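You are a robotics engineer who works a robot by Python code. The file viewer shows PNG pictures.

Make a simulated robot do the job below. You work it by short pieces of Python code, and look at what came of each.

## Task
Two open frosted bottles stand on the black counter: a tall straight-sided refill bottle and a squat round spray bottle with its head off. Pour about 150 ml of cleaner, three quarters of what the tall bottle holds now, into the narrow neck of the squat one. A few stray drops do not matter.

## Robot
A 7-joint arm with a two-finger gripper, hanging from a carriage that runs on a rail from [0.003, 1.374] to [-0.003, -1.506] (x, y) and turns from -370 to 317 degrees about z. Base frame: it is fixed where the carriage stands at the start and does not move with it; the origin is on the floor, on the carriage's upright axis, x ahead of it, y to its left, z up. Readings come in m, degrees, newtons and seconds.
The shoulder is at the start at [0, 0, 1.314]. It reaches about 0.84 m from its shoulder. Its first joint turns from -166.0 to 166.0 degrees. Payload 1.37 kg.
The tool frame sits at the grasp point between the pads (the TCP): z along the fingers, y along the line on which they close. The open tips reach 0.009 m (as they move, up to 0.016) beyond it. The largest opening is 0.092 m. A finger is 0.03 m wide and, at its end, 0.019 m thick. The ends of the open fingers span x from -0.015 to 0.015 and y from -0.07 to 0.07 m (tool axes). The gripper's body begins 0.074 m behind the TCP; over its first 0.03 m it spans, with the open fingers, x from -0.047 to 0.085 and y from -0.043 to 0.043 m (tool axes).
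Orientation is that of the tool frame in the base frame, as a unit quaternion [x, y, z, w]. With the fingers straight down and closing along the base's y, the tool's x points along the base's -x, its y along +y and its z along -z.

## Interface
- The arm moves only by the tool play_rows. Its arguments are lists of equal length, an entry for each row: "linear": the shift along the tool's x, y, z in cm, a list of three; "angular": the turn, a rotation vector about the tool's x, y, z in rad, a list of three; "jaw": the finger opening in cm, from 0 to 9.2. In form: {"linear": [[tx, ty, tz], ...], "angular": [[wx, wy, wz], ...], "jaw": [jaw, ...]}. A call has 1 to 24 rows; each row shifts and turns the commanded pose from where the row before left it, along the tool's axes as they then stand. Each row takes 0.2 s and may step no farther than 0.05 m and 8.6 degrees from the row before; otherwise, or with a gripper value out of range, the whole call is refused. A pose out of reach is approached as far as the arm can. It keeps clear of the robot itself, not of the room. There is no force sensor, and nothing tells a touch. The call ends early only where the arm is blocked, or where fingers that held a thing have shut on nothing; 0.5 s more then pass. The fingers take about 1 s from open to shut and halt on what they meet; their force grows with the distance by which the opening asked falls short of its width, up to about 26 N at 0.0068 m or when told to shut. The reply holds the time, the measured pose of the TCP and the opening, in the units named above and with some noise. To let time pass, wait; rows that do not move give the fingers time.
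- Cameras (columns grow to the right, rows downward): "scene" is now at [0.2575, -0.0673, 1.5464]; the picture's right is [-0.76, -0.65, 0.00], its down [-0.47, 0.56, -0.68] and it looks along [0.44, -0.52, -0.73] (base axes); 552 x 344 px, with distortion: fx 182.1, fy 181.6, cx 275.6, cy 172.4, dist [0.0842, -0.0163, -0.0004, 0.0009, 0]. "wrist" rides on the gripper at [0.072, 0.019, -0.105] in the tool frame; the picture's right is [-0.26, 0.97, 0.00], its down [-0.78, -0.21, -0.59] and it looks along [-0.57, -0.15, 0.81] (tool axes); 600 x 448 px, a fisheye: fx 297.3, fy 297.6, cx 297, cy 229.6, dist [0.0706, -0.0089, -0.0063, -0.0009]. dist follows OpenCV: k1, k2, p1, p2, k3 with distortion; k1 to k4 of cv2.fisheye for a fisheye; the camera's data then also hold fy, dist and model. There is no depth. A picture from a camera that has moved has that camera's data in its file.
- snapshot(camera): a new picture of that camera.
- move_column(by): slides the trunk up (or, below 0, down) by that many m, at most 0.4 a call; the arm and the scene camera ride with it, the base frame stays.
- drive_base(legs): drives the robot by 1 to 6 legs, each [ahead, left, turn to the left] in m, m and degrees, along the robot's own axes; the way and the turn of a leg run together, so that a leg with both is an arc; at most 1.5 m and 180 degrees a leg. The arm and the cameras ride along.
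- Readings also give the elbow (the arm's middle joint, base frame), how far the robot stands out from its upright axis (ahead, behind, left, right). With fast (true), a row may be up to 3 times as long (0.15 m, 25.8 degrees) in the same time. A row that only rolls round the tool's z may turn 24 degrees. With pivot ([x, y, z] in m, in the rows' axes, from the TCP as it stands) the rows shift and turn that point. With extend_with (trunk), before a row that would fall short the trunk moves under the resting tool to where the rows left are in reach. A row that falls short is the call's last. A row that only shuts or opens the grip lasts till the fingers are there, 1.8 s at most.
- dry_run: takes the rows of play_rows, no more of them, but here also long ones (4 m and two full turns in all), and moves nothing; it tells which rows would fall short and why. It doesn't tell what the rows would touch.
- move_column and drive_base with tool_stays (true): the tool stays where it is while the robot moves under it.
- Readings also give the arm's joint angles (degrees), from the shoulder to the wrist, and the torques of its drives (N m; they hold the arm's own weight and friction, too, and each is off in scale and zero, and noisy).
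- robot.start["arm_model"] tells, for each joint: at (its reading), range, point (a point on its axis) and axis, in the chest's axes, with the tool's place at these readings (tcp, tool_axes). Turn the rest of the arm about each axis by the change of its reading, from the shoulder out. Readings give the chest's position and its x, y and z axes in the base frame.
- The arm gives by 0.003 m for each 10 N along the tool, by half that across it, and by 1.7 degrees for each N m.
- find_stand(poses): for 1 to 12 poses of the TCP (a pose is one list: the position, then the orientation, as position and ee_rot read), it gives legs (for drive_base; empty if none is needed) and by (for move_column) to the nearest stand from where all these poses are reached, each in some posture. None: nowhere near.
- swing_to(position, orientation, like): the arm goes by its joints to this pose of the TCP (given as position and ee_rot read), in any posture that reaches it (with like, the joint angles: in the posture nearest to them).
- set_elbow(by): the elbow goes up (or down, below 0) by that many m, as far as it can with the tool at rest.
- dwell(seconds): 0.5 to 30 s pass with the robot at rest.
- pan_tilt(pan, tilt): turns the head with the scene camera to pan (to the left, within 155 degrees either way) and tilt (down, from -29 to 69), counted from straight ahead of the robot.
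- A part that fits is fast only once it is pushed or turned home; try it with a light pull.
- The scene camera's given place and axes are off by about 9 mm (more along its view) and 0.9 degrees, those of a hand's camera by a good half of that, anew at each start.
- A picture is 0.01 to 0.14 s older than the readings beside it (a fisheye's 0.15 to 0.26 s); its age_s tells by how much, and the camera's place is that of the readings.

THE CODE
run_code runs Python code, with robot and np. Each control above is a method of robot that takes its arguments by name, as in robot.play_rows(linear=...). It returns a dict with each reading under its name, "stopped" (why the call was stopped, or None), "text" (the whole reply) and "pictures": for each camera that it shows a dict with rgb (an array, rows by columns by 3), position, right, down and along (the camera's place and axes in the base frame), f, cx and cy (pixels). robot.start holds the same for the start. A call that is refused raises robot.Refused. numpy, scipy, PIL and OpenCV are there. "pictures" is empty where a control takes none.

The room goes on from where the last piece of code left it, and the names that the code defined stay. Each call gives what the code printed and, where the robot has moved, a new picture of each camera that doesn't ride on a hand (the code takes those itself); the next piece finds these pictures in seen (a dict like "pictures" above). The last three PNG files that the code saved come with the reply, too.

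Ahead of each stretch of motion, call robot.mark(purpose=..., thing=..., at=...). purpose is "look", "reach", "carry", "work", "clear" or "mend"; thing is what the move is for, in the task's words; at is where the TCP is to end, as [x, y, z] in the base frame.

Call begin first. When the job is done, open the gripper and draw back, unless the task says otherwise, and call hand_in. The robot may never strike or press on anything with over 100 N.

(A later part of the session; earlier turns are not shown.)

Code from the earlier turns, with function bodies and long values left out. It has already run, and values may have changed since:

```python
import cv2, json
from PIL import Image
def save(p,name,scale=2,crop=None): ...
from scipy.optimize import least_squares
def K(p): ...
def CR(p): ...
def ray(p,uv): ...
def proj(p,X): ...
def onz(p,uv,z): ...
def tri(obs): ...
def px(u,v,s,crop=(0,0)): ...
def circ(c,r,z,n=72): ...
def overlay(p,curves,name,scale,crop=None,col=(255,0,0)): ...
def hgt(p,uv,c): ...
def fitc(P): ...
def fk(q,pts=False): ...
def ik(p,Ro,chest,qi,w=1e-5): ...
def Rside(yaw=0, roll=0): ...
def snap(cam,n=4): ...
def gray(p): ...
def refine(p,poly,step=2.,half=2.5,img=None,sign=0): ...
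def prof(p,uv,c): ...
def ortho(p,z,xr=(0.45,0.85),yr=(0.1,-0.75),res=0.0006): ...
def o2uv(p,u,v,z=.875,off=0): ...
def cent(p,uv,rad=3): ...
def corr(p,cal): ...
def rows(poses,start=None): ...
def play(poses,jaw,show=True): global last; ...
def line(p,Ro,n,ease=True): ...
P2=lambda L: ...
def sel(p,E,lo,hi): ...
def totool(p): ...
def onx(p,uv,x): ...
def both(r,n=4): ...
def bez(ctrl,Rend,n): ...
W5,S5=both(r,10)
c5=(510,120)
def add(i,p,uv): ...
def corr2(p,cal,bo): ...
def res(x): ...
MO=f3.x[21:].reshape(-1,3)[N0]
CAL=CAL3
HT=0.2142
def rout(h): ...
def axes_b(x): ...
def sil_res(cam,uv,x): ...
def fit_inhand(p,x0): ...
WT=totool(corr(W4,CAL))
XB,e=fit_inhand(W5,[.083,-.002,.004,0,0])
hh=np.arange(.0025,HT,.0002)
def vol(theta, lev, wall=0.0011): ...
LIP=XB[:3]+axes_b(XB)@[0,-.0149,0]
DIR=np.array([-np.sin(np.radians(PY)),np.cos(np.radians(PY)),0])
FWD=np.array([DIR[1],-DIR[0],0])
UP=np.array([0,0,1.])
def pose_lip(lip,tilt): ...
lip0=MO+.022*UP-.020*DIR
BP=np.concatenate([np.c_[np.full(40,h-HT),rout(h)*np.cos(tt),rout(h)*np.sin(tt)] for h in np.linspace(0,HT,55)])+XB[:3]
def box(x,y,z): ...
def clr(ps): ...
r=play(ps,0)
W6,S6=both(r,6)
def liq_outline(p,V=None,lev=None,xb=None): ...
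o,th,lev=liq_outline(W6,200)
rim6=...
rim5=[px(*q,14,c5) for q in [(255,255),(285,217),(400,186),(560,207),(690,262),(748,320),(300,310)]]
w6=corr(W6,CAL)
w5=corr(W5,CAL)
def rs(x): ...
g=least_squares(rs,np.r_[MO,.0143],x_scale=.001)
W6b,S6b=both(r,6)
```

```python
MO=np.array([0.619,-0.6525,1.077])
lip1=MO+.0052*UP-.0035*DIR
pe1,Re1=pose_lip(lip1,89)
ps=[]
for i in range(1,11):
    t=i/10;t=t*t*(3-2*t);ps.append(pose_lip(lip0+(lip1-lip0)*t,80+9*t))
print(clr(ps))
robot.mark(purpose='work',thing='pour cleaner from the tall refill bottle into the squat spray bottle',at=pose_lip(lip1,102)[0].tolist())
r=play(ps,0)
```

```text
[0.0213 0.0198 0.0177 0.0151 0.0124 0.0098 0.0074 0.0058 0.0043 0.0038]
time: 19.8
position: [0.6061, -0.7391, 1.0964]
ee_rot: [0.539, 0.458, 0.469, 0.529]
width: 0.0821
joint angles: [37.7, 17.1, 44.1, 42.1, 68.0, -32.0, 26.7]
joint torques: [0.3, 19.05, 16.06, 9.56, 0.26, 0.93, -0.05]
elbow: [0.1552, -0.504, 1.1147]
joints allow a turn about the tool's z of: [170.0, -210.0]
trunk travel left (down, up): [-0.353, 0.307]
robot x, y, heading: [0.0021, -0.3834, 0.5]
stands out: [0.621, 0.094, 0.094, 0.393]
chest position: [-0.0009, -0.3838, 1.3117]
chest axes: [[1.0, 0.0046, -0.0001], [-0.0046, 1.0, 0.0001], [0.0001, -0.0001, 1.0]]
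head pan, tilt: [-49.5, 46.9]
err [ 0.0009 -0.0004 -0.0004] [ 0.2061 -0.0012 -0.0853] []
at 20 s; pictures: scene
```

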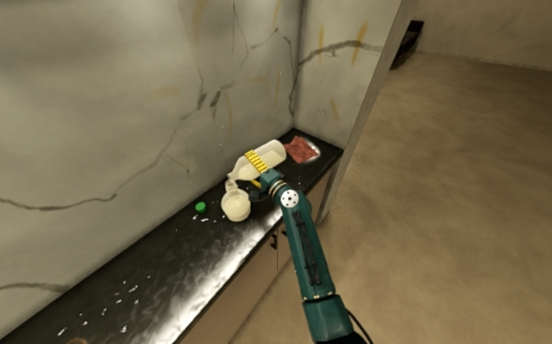

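```python
W7,S7=both(r,6)
def lipw(p):
    w=corr(p,CAL);Rt=CR(w)@CR(WT).T;return w['position']+Rt@(LIP-WT['position'])
o,th,lev=liq_outline(W7,200);print(th,lev,lipw(W7)-MO)
L=lipw(W7)
overlay(corr(W7,CAL),[o,circ(MO,.014,MO[2]),circ(MO,.0498,.9374),np.array([L,[L[0],L[1],MO[2]]]),MO],'a.png',3,(0,0,450,400))
save(W7,'b.png',6,(80,0,280,150))
overlay(corr(S7,CAL),[circ(MO,.0148,MO[2]),BP[-40:]@W7['R'].T+W7['tcp']],'c.png',10,(210,130,310,230))
```

```text
89.27550527712901 -0.021315541222155666 [ 0.0005 -0.0029  0.0034]
at 20 s; pictures: a.png, b.png, c.png
```

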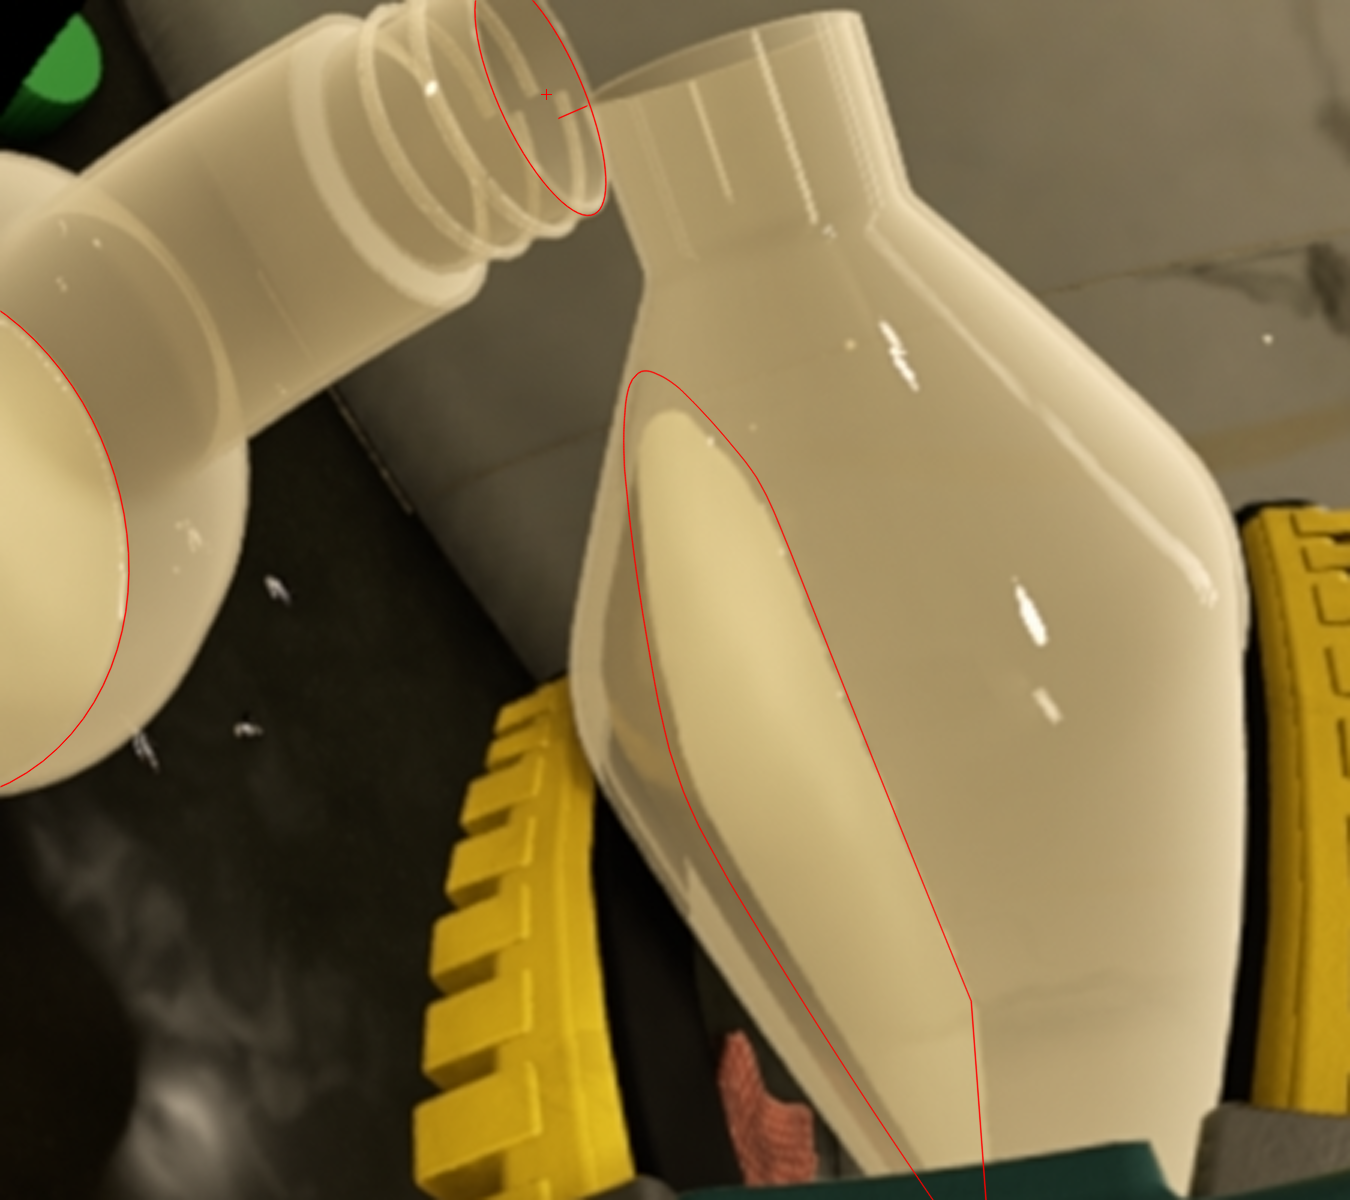

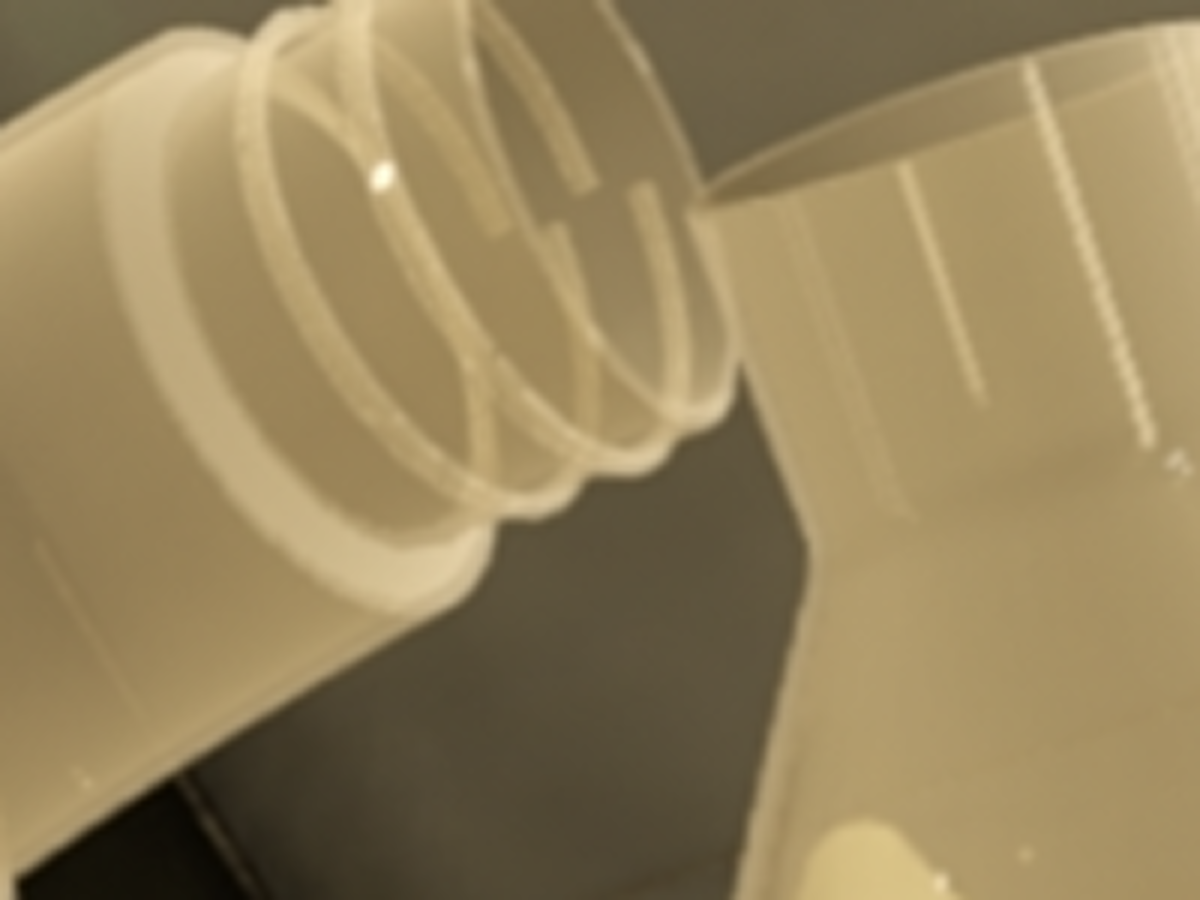

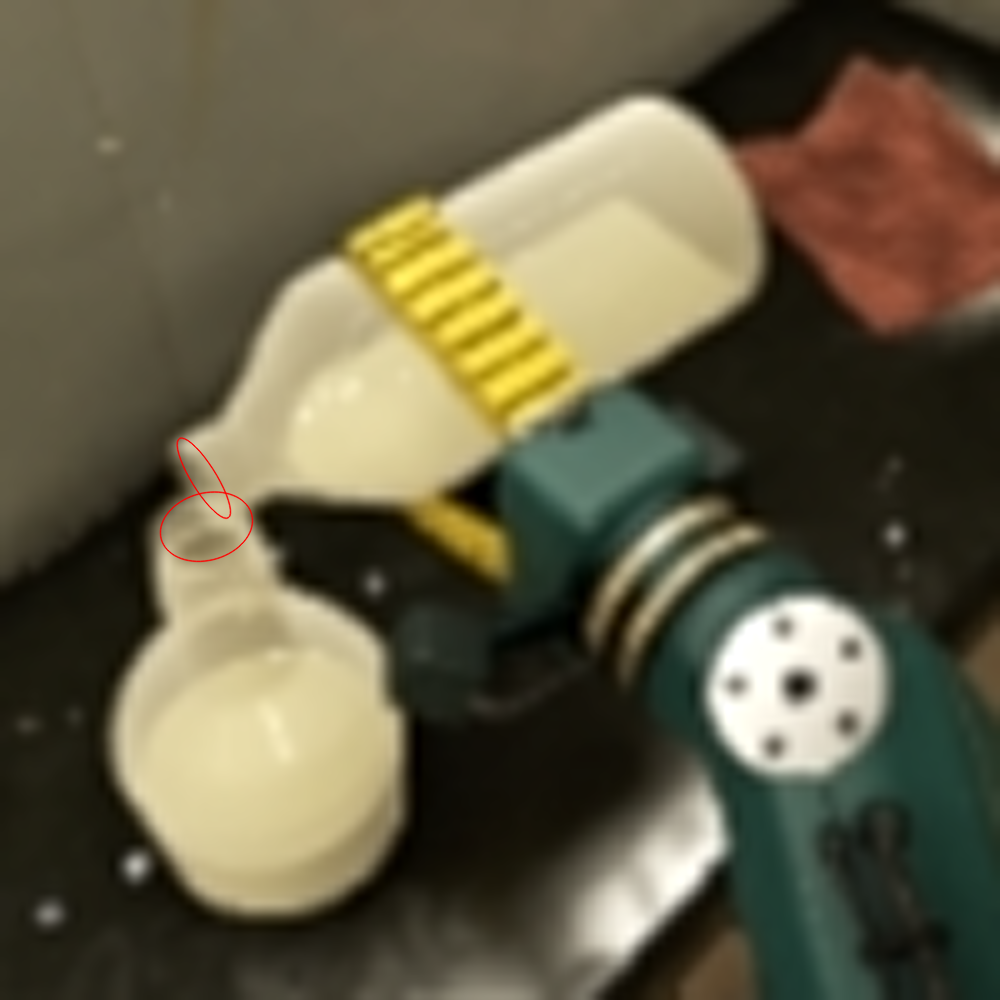

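```python
lip1=MO+.0052*UP-.0035*DIR
def tilt(a,b,n,lip=None,show=False):
    r=play([pose_lip(lip1 if lip is None else lip,a+(b-a)*i/n) for i in range(1,n+1)],0,show)
    return r
r=tilt(89,94,20)
W8,S8=both(r,1)
o,th,lev=liq_outline(W8,200);print(r['time'],th,lev,lipw(W8)-MO)
overlay(corr(W8,CAL),[o,circ(MO,.0498,.9374)],'a.png',3,(0,0,450,400))
save(S8,'c.png',10,(210,130,310,230))
```

```text
24.7 94.33784980857084 -0.010367951947595141 [-0.0008 -0.0014  0.0026]
at 25 s; pictures: scene, a.png, c.png
```

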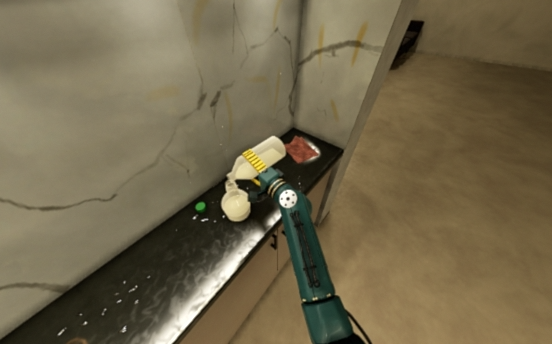

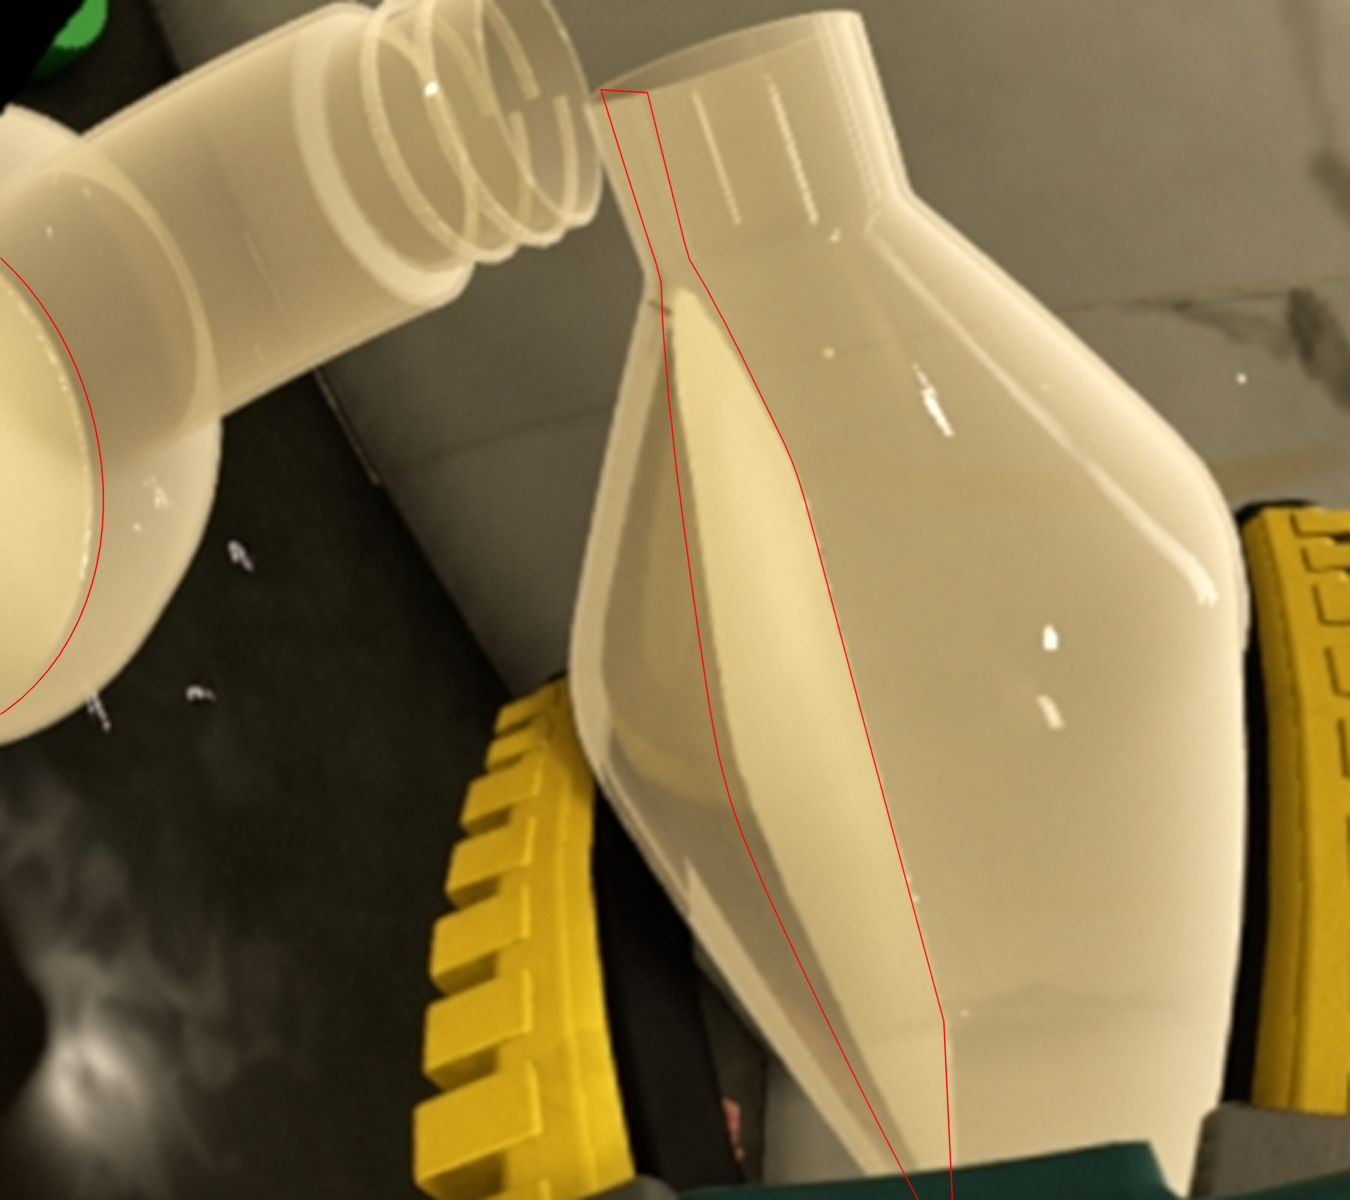

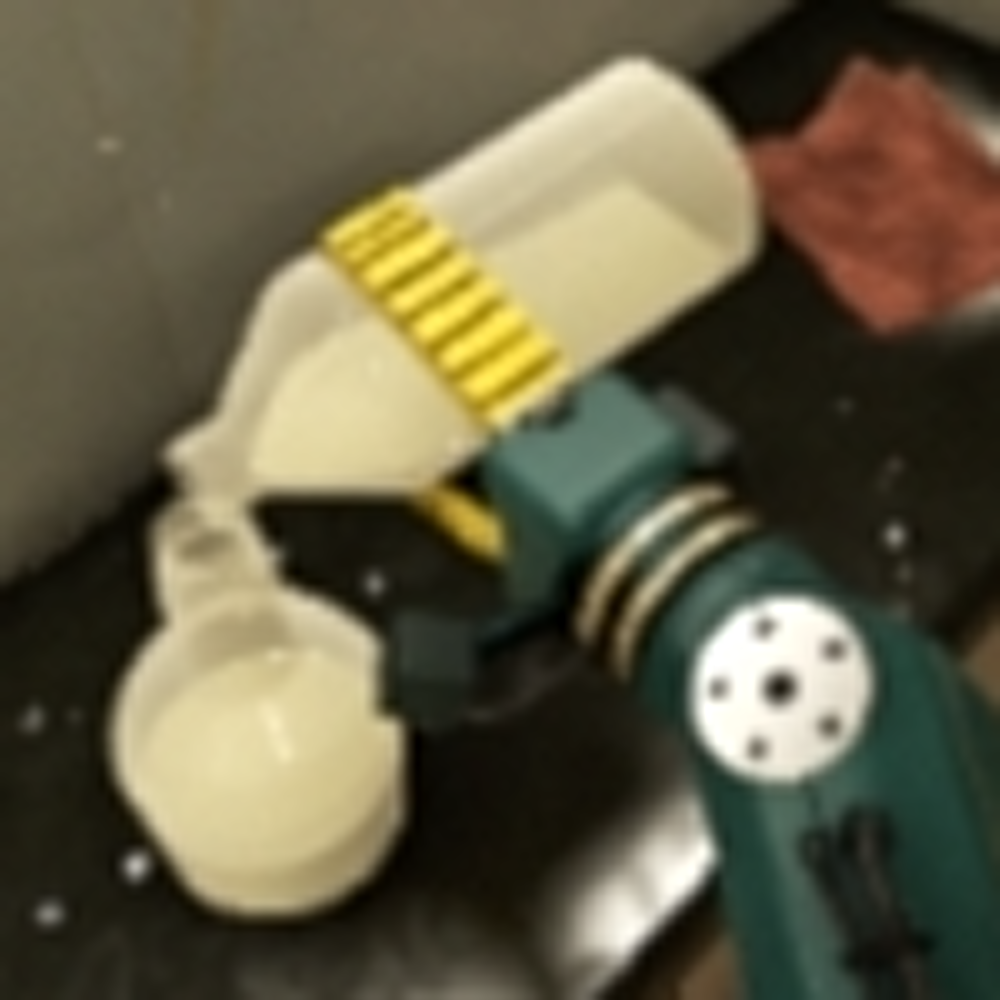

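```python
r=tilt(94,96.2,18)
W9,S9=both(r,1)
o,th,lev=liq_outline(W9,200);print(r['time'],th,lev,lipw(W9)-MO)
overlay(corr(W9,CAL),[circ(MO,.0498,.9374)],'a.png',3,(0,0,450,400))
save(S9,'c.png',10,(210,130,310,230))
```

```text
29.0 96.6307703453283 -0.005666050496511283 [-0.0014 -0.0017  0.0036]
at 29 s; pictures: scene, a.png, c.png
```

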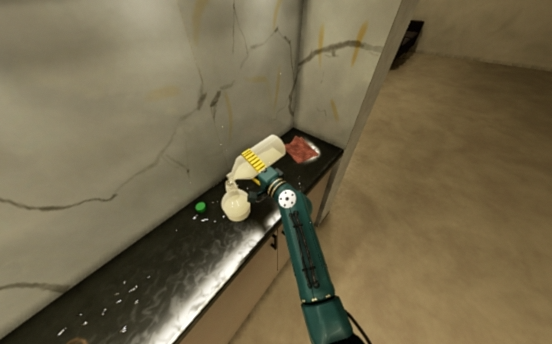

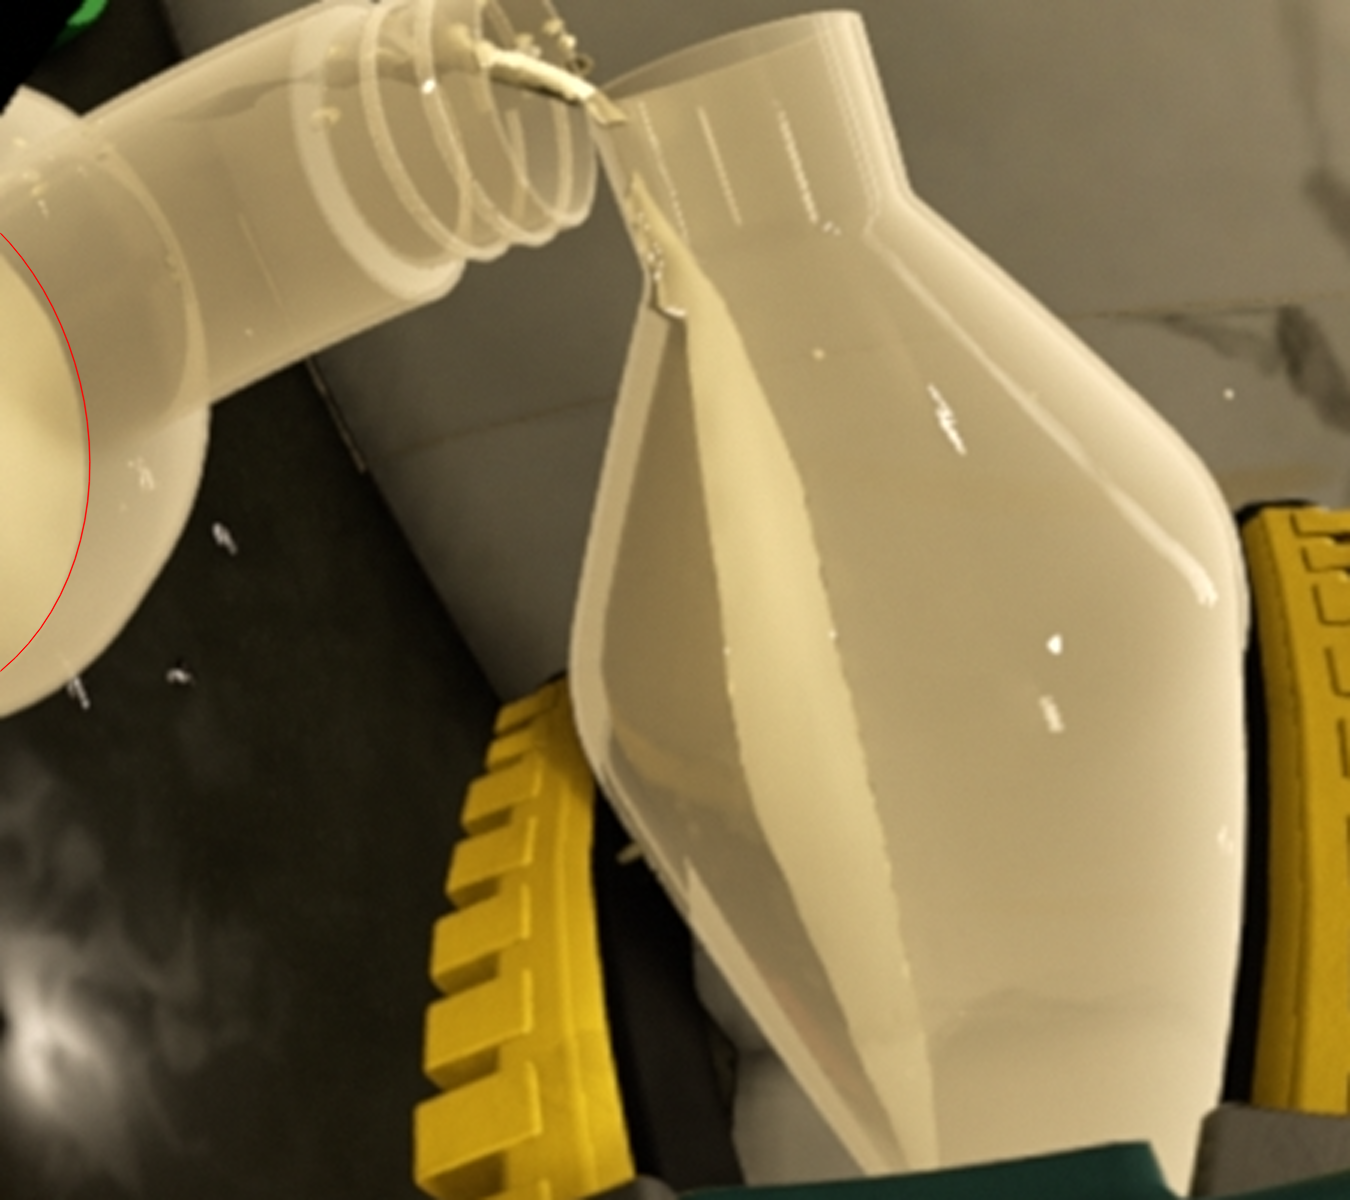

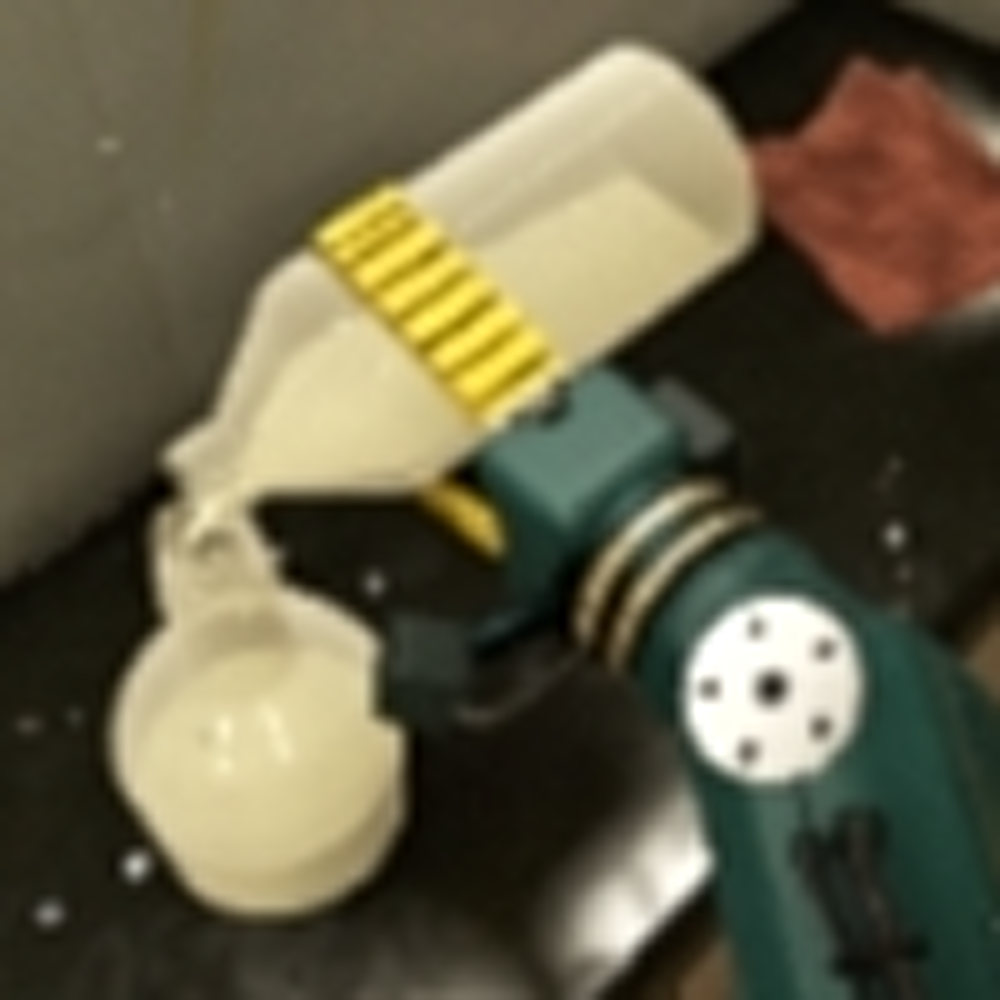

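```python
lip2=lip1-.004*DIR+.0005*FWD
r=play([pose_lip(lip1+(lip2-lip1)*min(1,i/6),96.2+1.3*i/24) for i in range(1,25)],0,False)
lip1=lip2
W10,S10=both(r,1)
print(r['time'],lipw(W10)-MO)
overlay(corr(W10,CAL),[circ(MO,.0498,.9374)],'a.png',3,(0,0,450,400))
save(S10,'c.png',10,(210,130,310,230))
```

```text
37.1 [ 0.     -0.0063  0.0042]
at 38 s; pictures: scene, a.png, c.png
```

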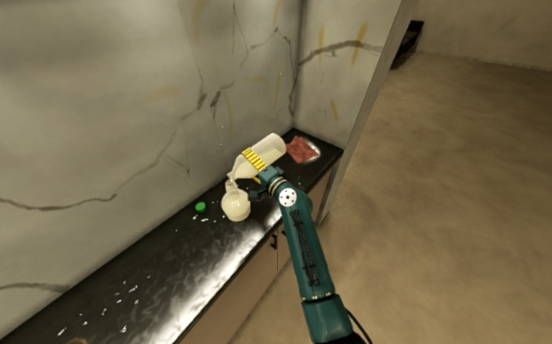

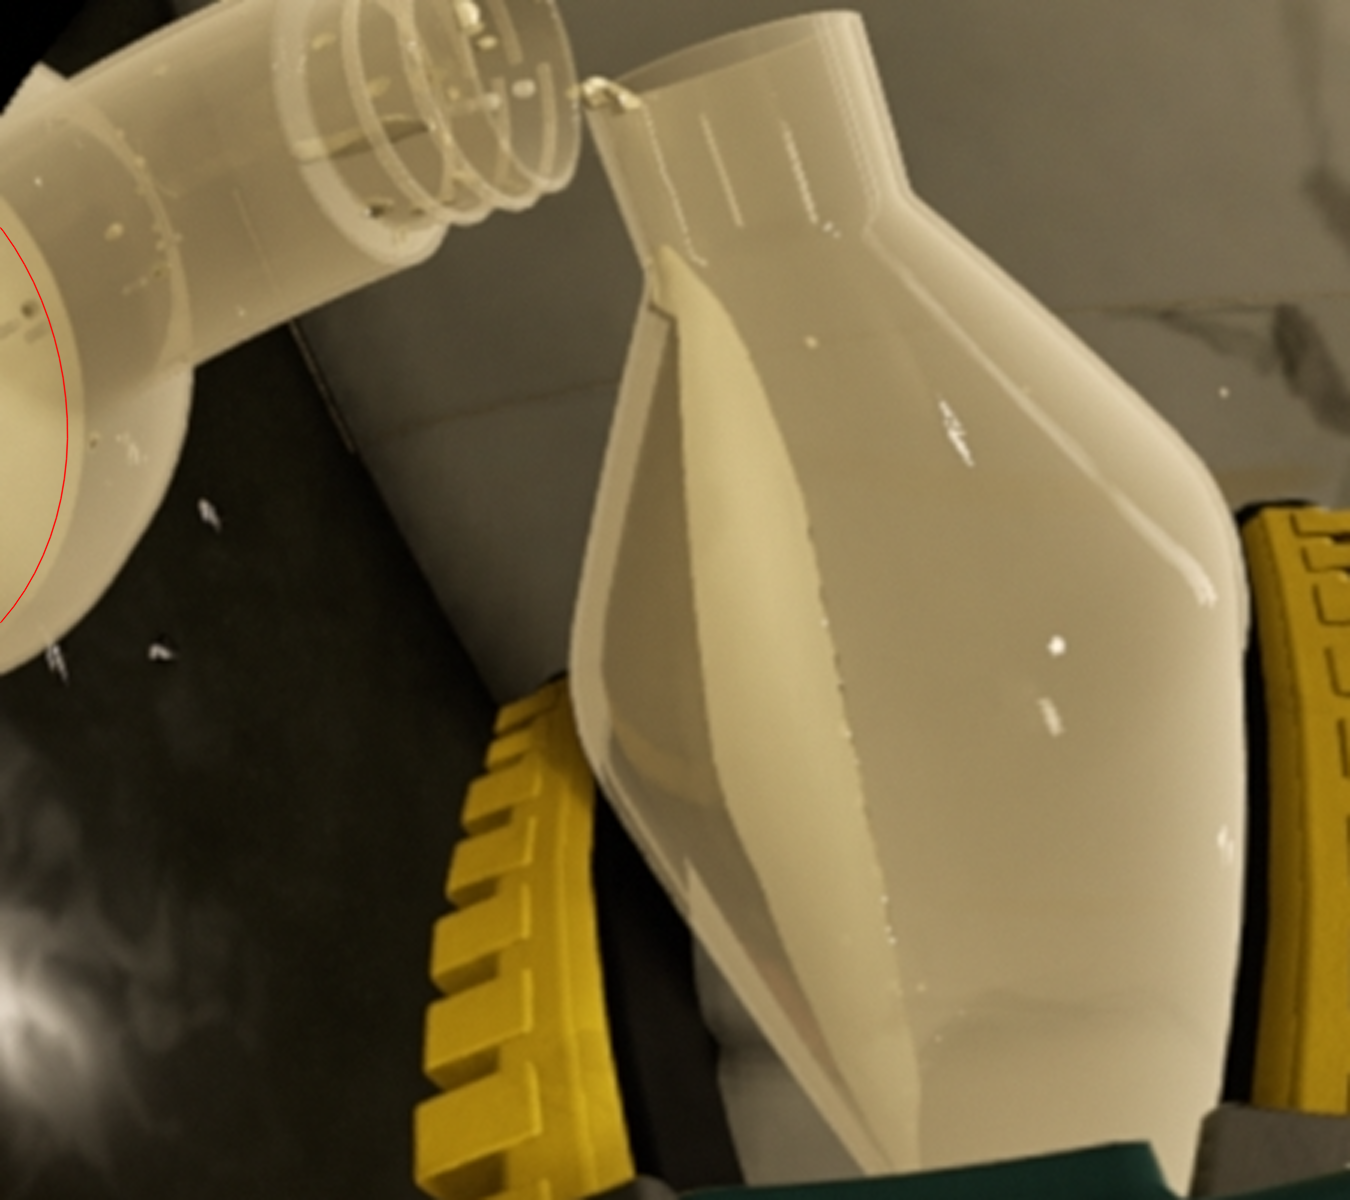

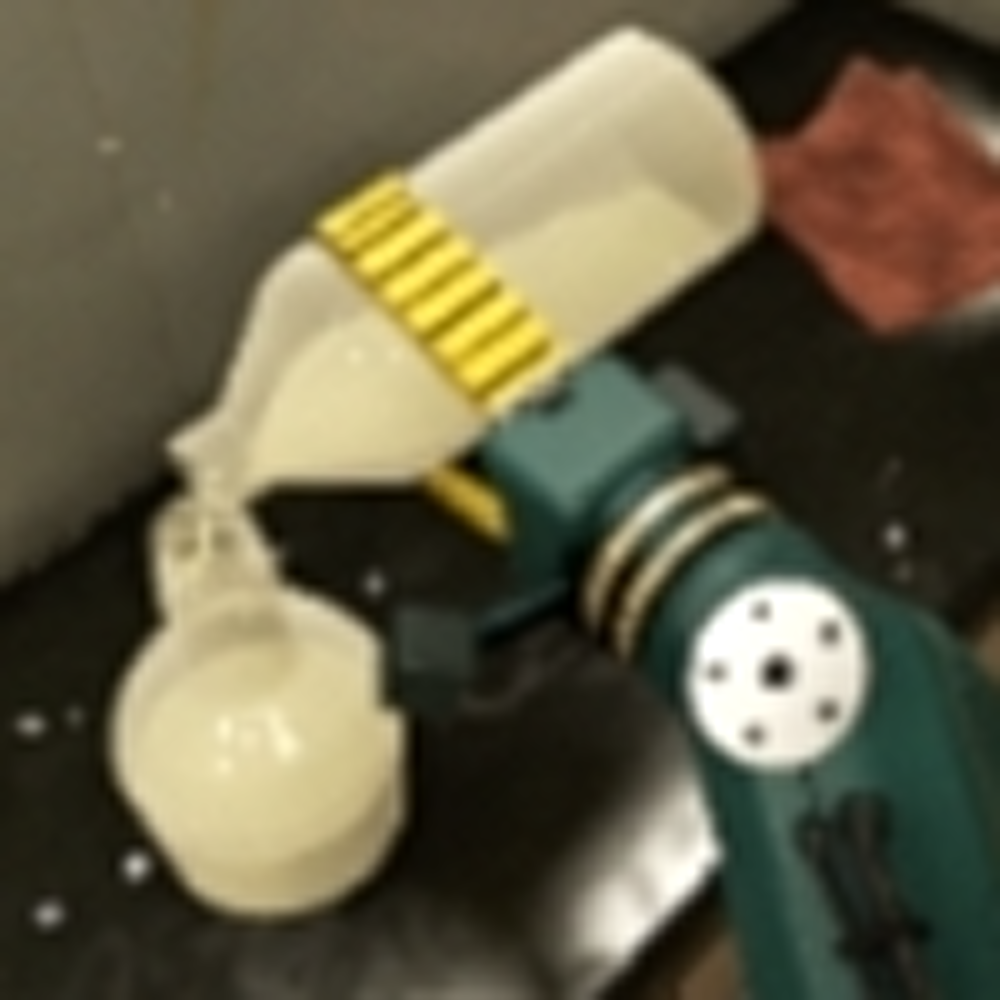

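```python
W11,S11=both(r,3)
Rb=axes_b(XB)
def wall_pts(uv,w,far):
    o=(WT['position']-XB[:3])@Rb;d=ray(WT,uv)@Rb
    t=np.linspace(.05,.28,2301);X=o+d[:,None,:]*t[None,:,None]
    ins=(np.hypot(X[...,1],X[...,2])<rout(X[...,0]+HT)-w);ok=ins.any(1)
    i=len(t)-1-np.argmax(ins[:,::-1],1) if far else np.argmax(ins,1)
    return X[np.arange(len(i)),i][ok]
P3=lambda L:[px(*q,3) for q in L]
def tallvol(p,near,far,ws=(.0011,.002,.003)):
    n=refine(p,P3(near),half=4);f=refine(p,P3(far),half=4)
    for w in ws:
        X=np.r_[wall_pts(n,w,0),wall_pts(f,w,1)];A_=np.c_[np.ones(len(X)),X[:,0],X[:,2]];c=np.linalg.lstsq(A_,X[:,1],rcond=None)[0]
        th=90+np.degrees(np.arctan(c[1]));lev=c[0]*np.sin(np.radians(th))
        print('  w',w,'tilt %.1f side %.1f vol %.0f / %.0f  res %.2f'%(th,np.degrees(c[2]),vol(th,lev,w),vol(th,lev),(A_@c-X[:,1]).std()*1000))
print('W7');tallvol(W7,[(641,500),(657,630),(690,780),(790,960)],[(765,505),(845,700),(925,900)])
print('W8');tallvol(W8,[(680,380),(708,600),(745,790),(830,990)],[(795,480),(850,690),(910,900)])
print('W10');tallvol(W10,[(681,380),(695,600),(720,790),(810,990)],[(800,490),(843,700),(887,910)])
overlay(corr(W11,CAL),[circ(MO,.0498,.9374)],'a.png',3,(0,0,450,400))
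Image.fromarray(cv2.resize(np.concatenate([p['rgb'][0:280,0:110] for p in (W7,W8,W11)],1),None,fx=4,fy=4,interpolation=cv2.INTER_CUBIC)).save('b.png')
```

```text
W7
  w 0.0011 tilt 88.5 side -2.3 vol 217 / 217  res 0.27
  w 0.002 tilt 88.5 side -1.6 vol 200 / 215  res 0.23
  w 0.003 tilt 88.6 side -0.8 vol 182 / 211  res 0.20
W8
  w 0.0011 tilt 93.9 side -1.4 vol 220 / 220  res 0.21
  w 0.002 tilt 93.9 side -1.0 vol 204 / 219  res 0.19
  w 0.003 tilt 93.9 side -0.6 vol 186 / 217  res 0.17
W10
  w 0.0011 tilt 97.0 side 0.1 vol 162 / 162  res 0.31
  w 0.002 tilt 97.0 side 0.6 vol 147 / 160  res 0.27
  w 0.003 tilt 97.0 side 1.1 vol 131 / 158  res 0.23
at 41 s; pictures: a.png, b.png
```

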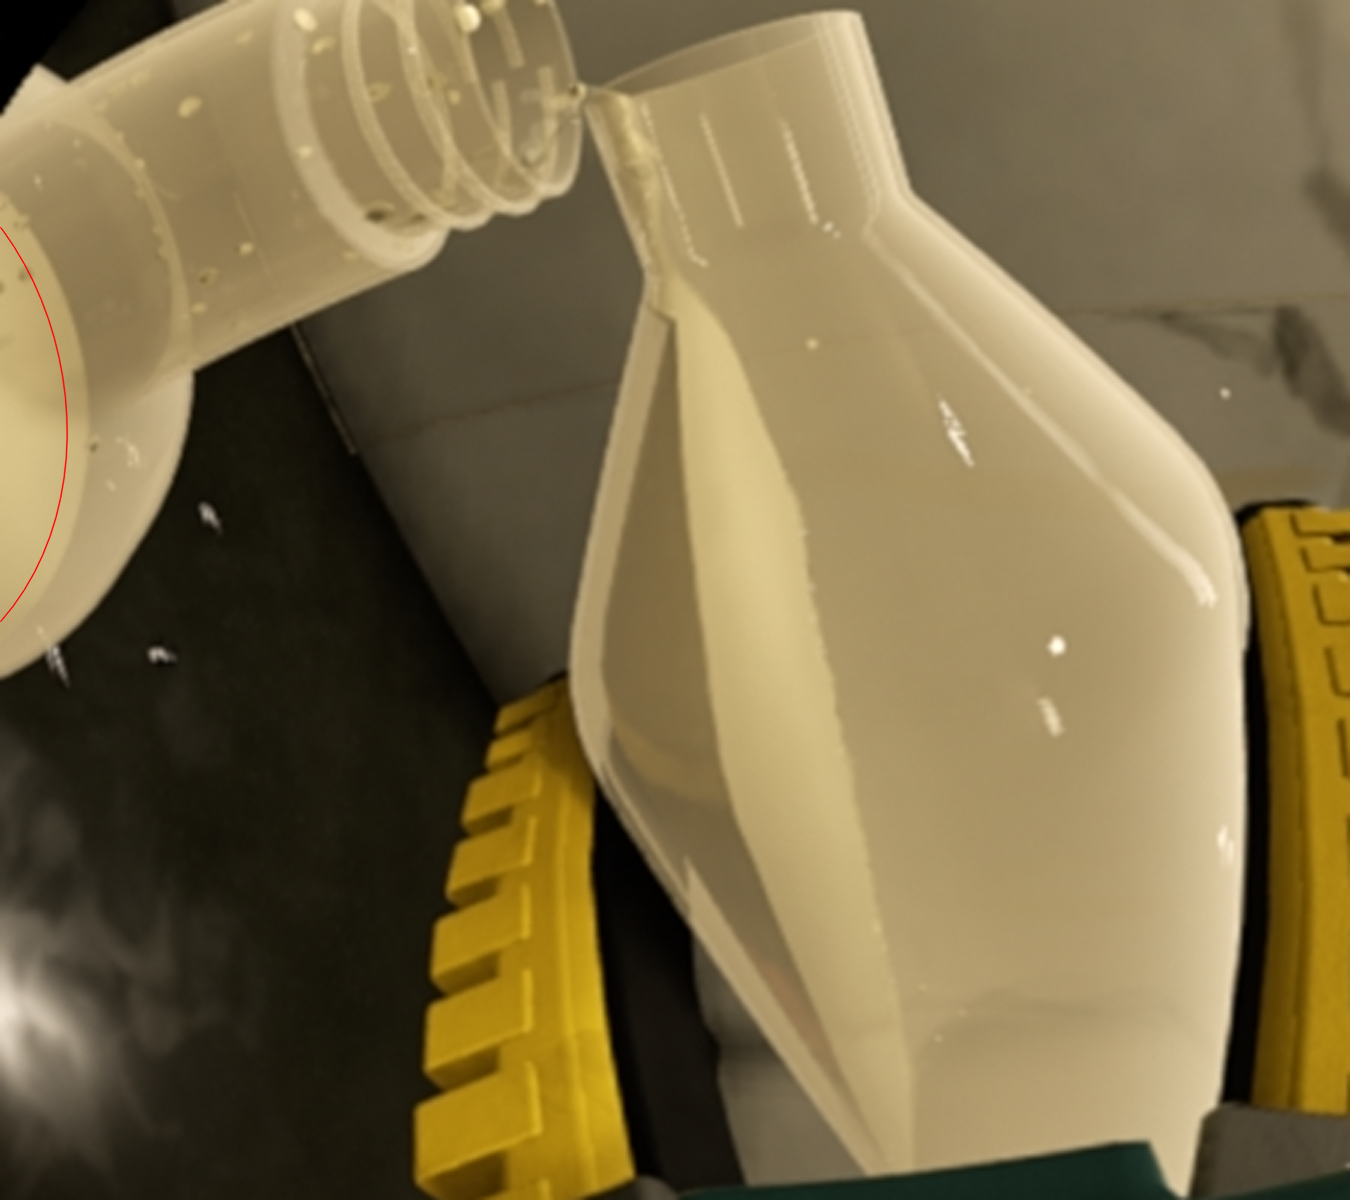

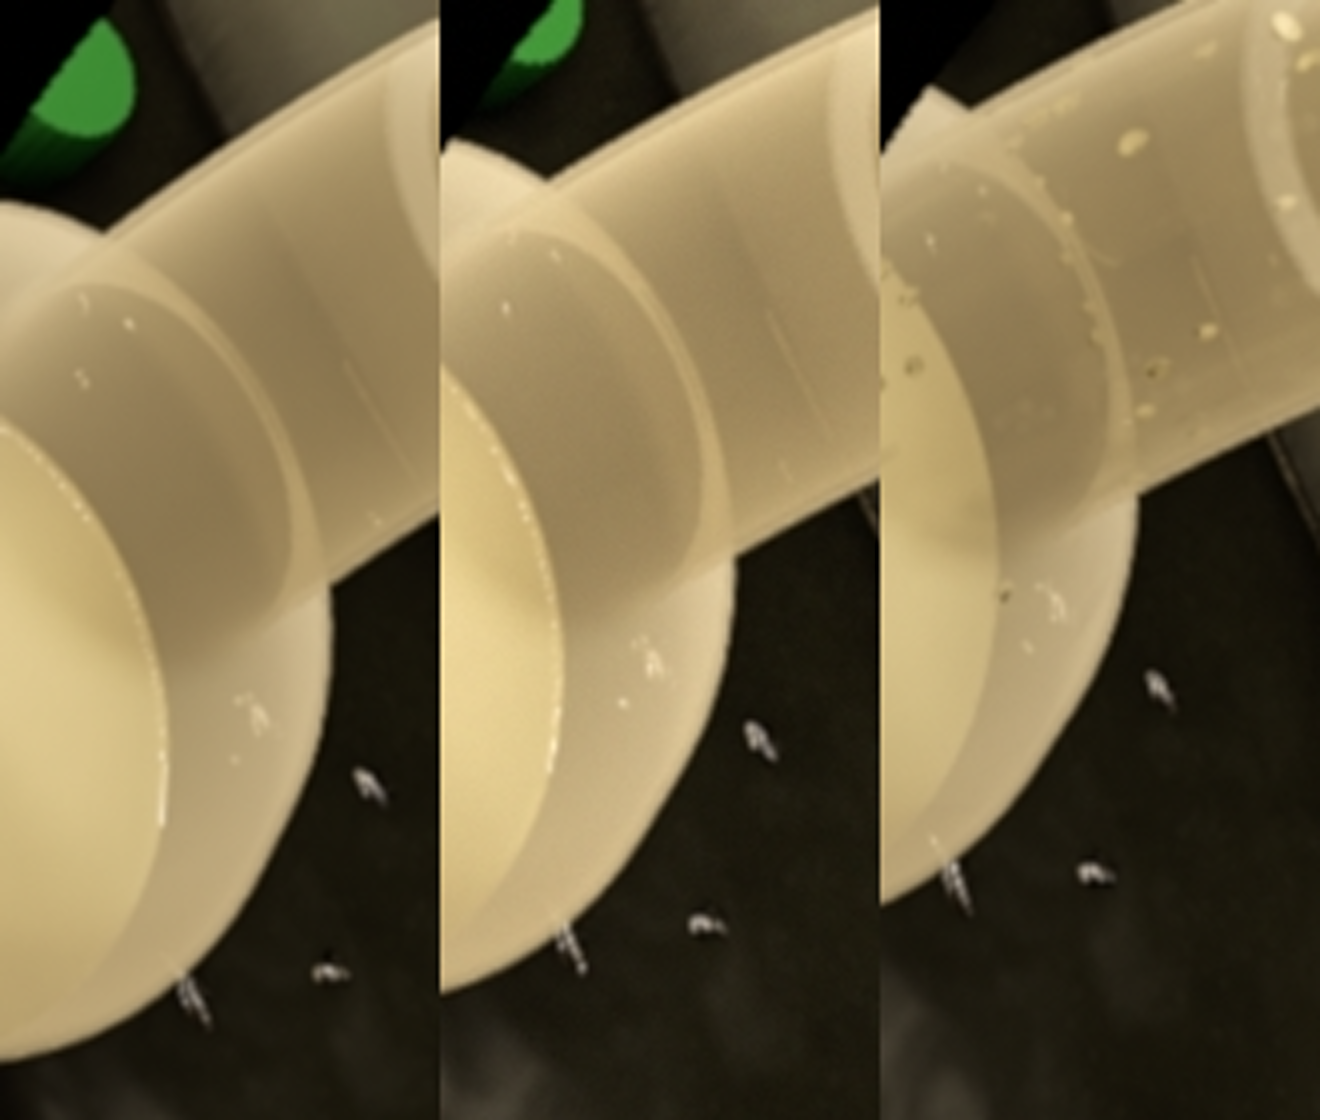

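```python
lip2=lip1+.0007*DIR-.0008*UP
r=play([pose_lip(lip1+(lip2-lip1)*min(1,i/12),97.5+2.0*i/24) for i in range(1,25)],0,False)
lip1=lip2
W12=snap('wrist',1)
r=tilt(99.5,102.3,24)
W13,S13=both(r,1)
print(r['time'],lipw(W13)-MO)
overlay(corr(W12,CAL),[circ(MO,.0498,.9374)],'a.png',3,(0,0,450,400))
overlay(corr(W13,CAL),[circ(MO,.0498,.9374)],'b.png',3,(0,0,450,400))
save(S13,'c.png',10,(210,130,310,230))
```

```text
54.3 [ 0.0001 -0.0072  0.0029]
at 55 s; pictures: scene, a.png, b.png, c.png
```

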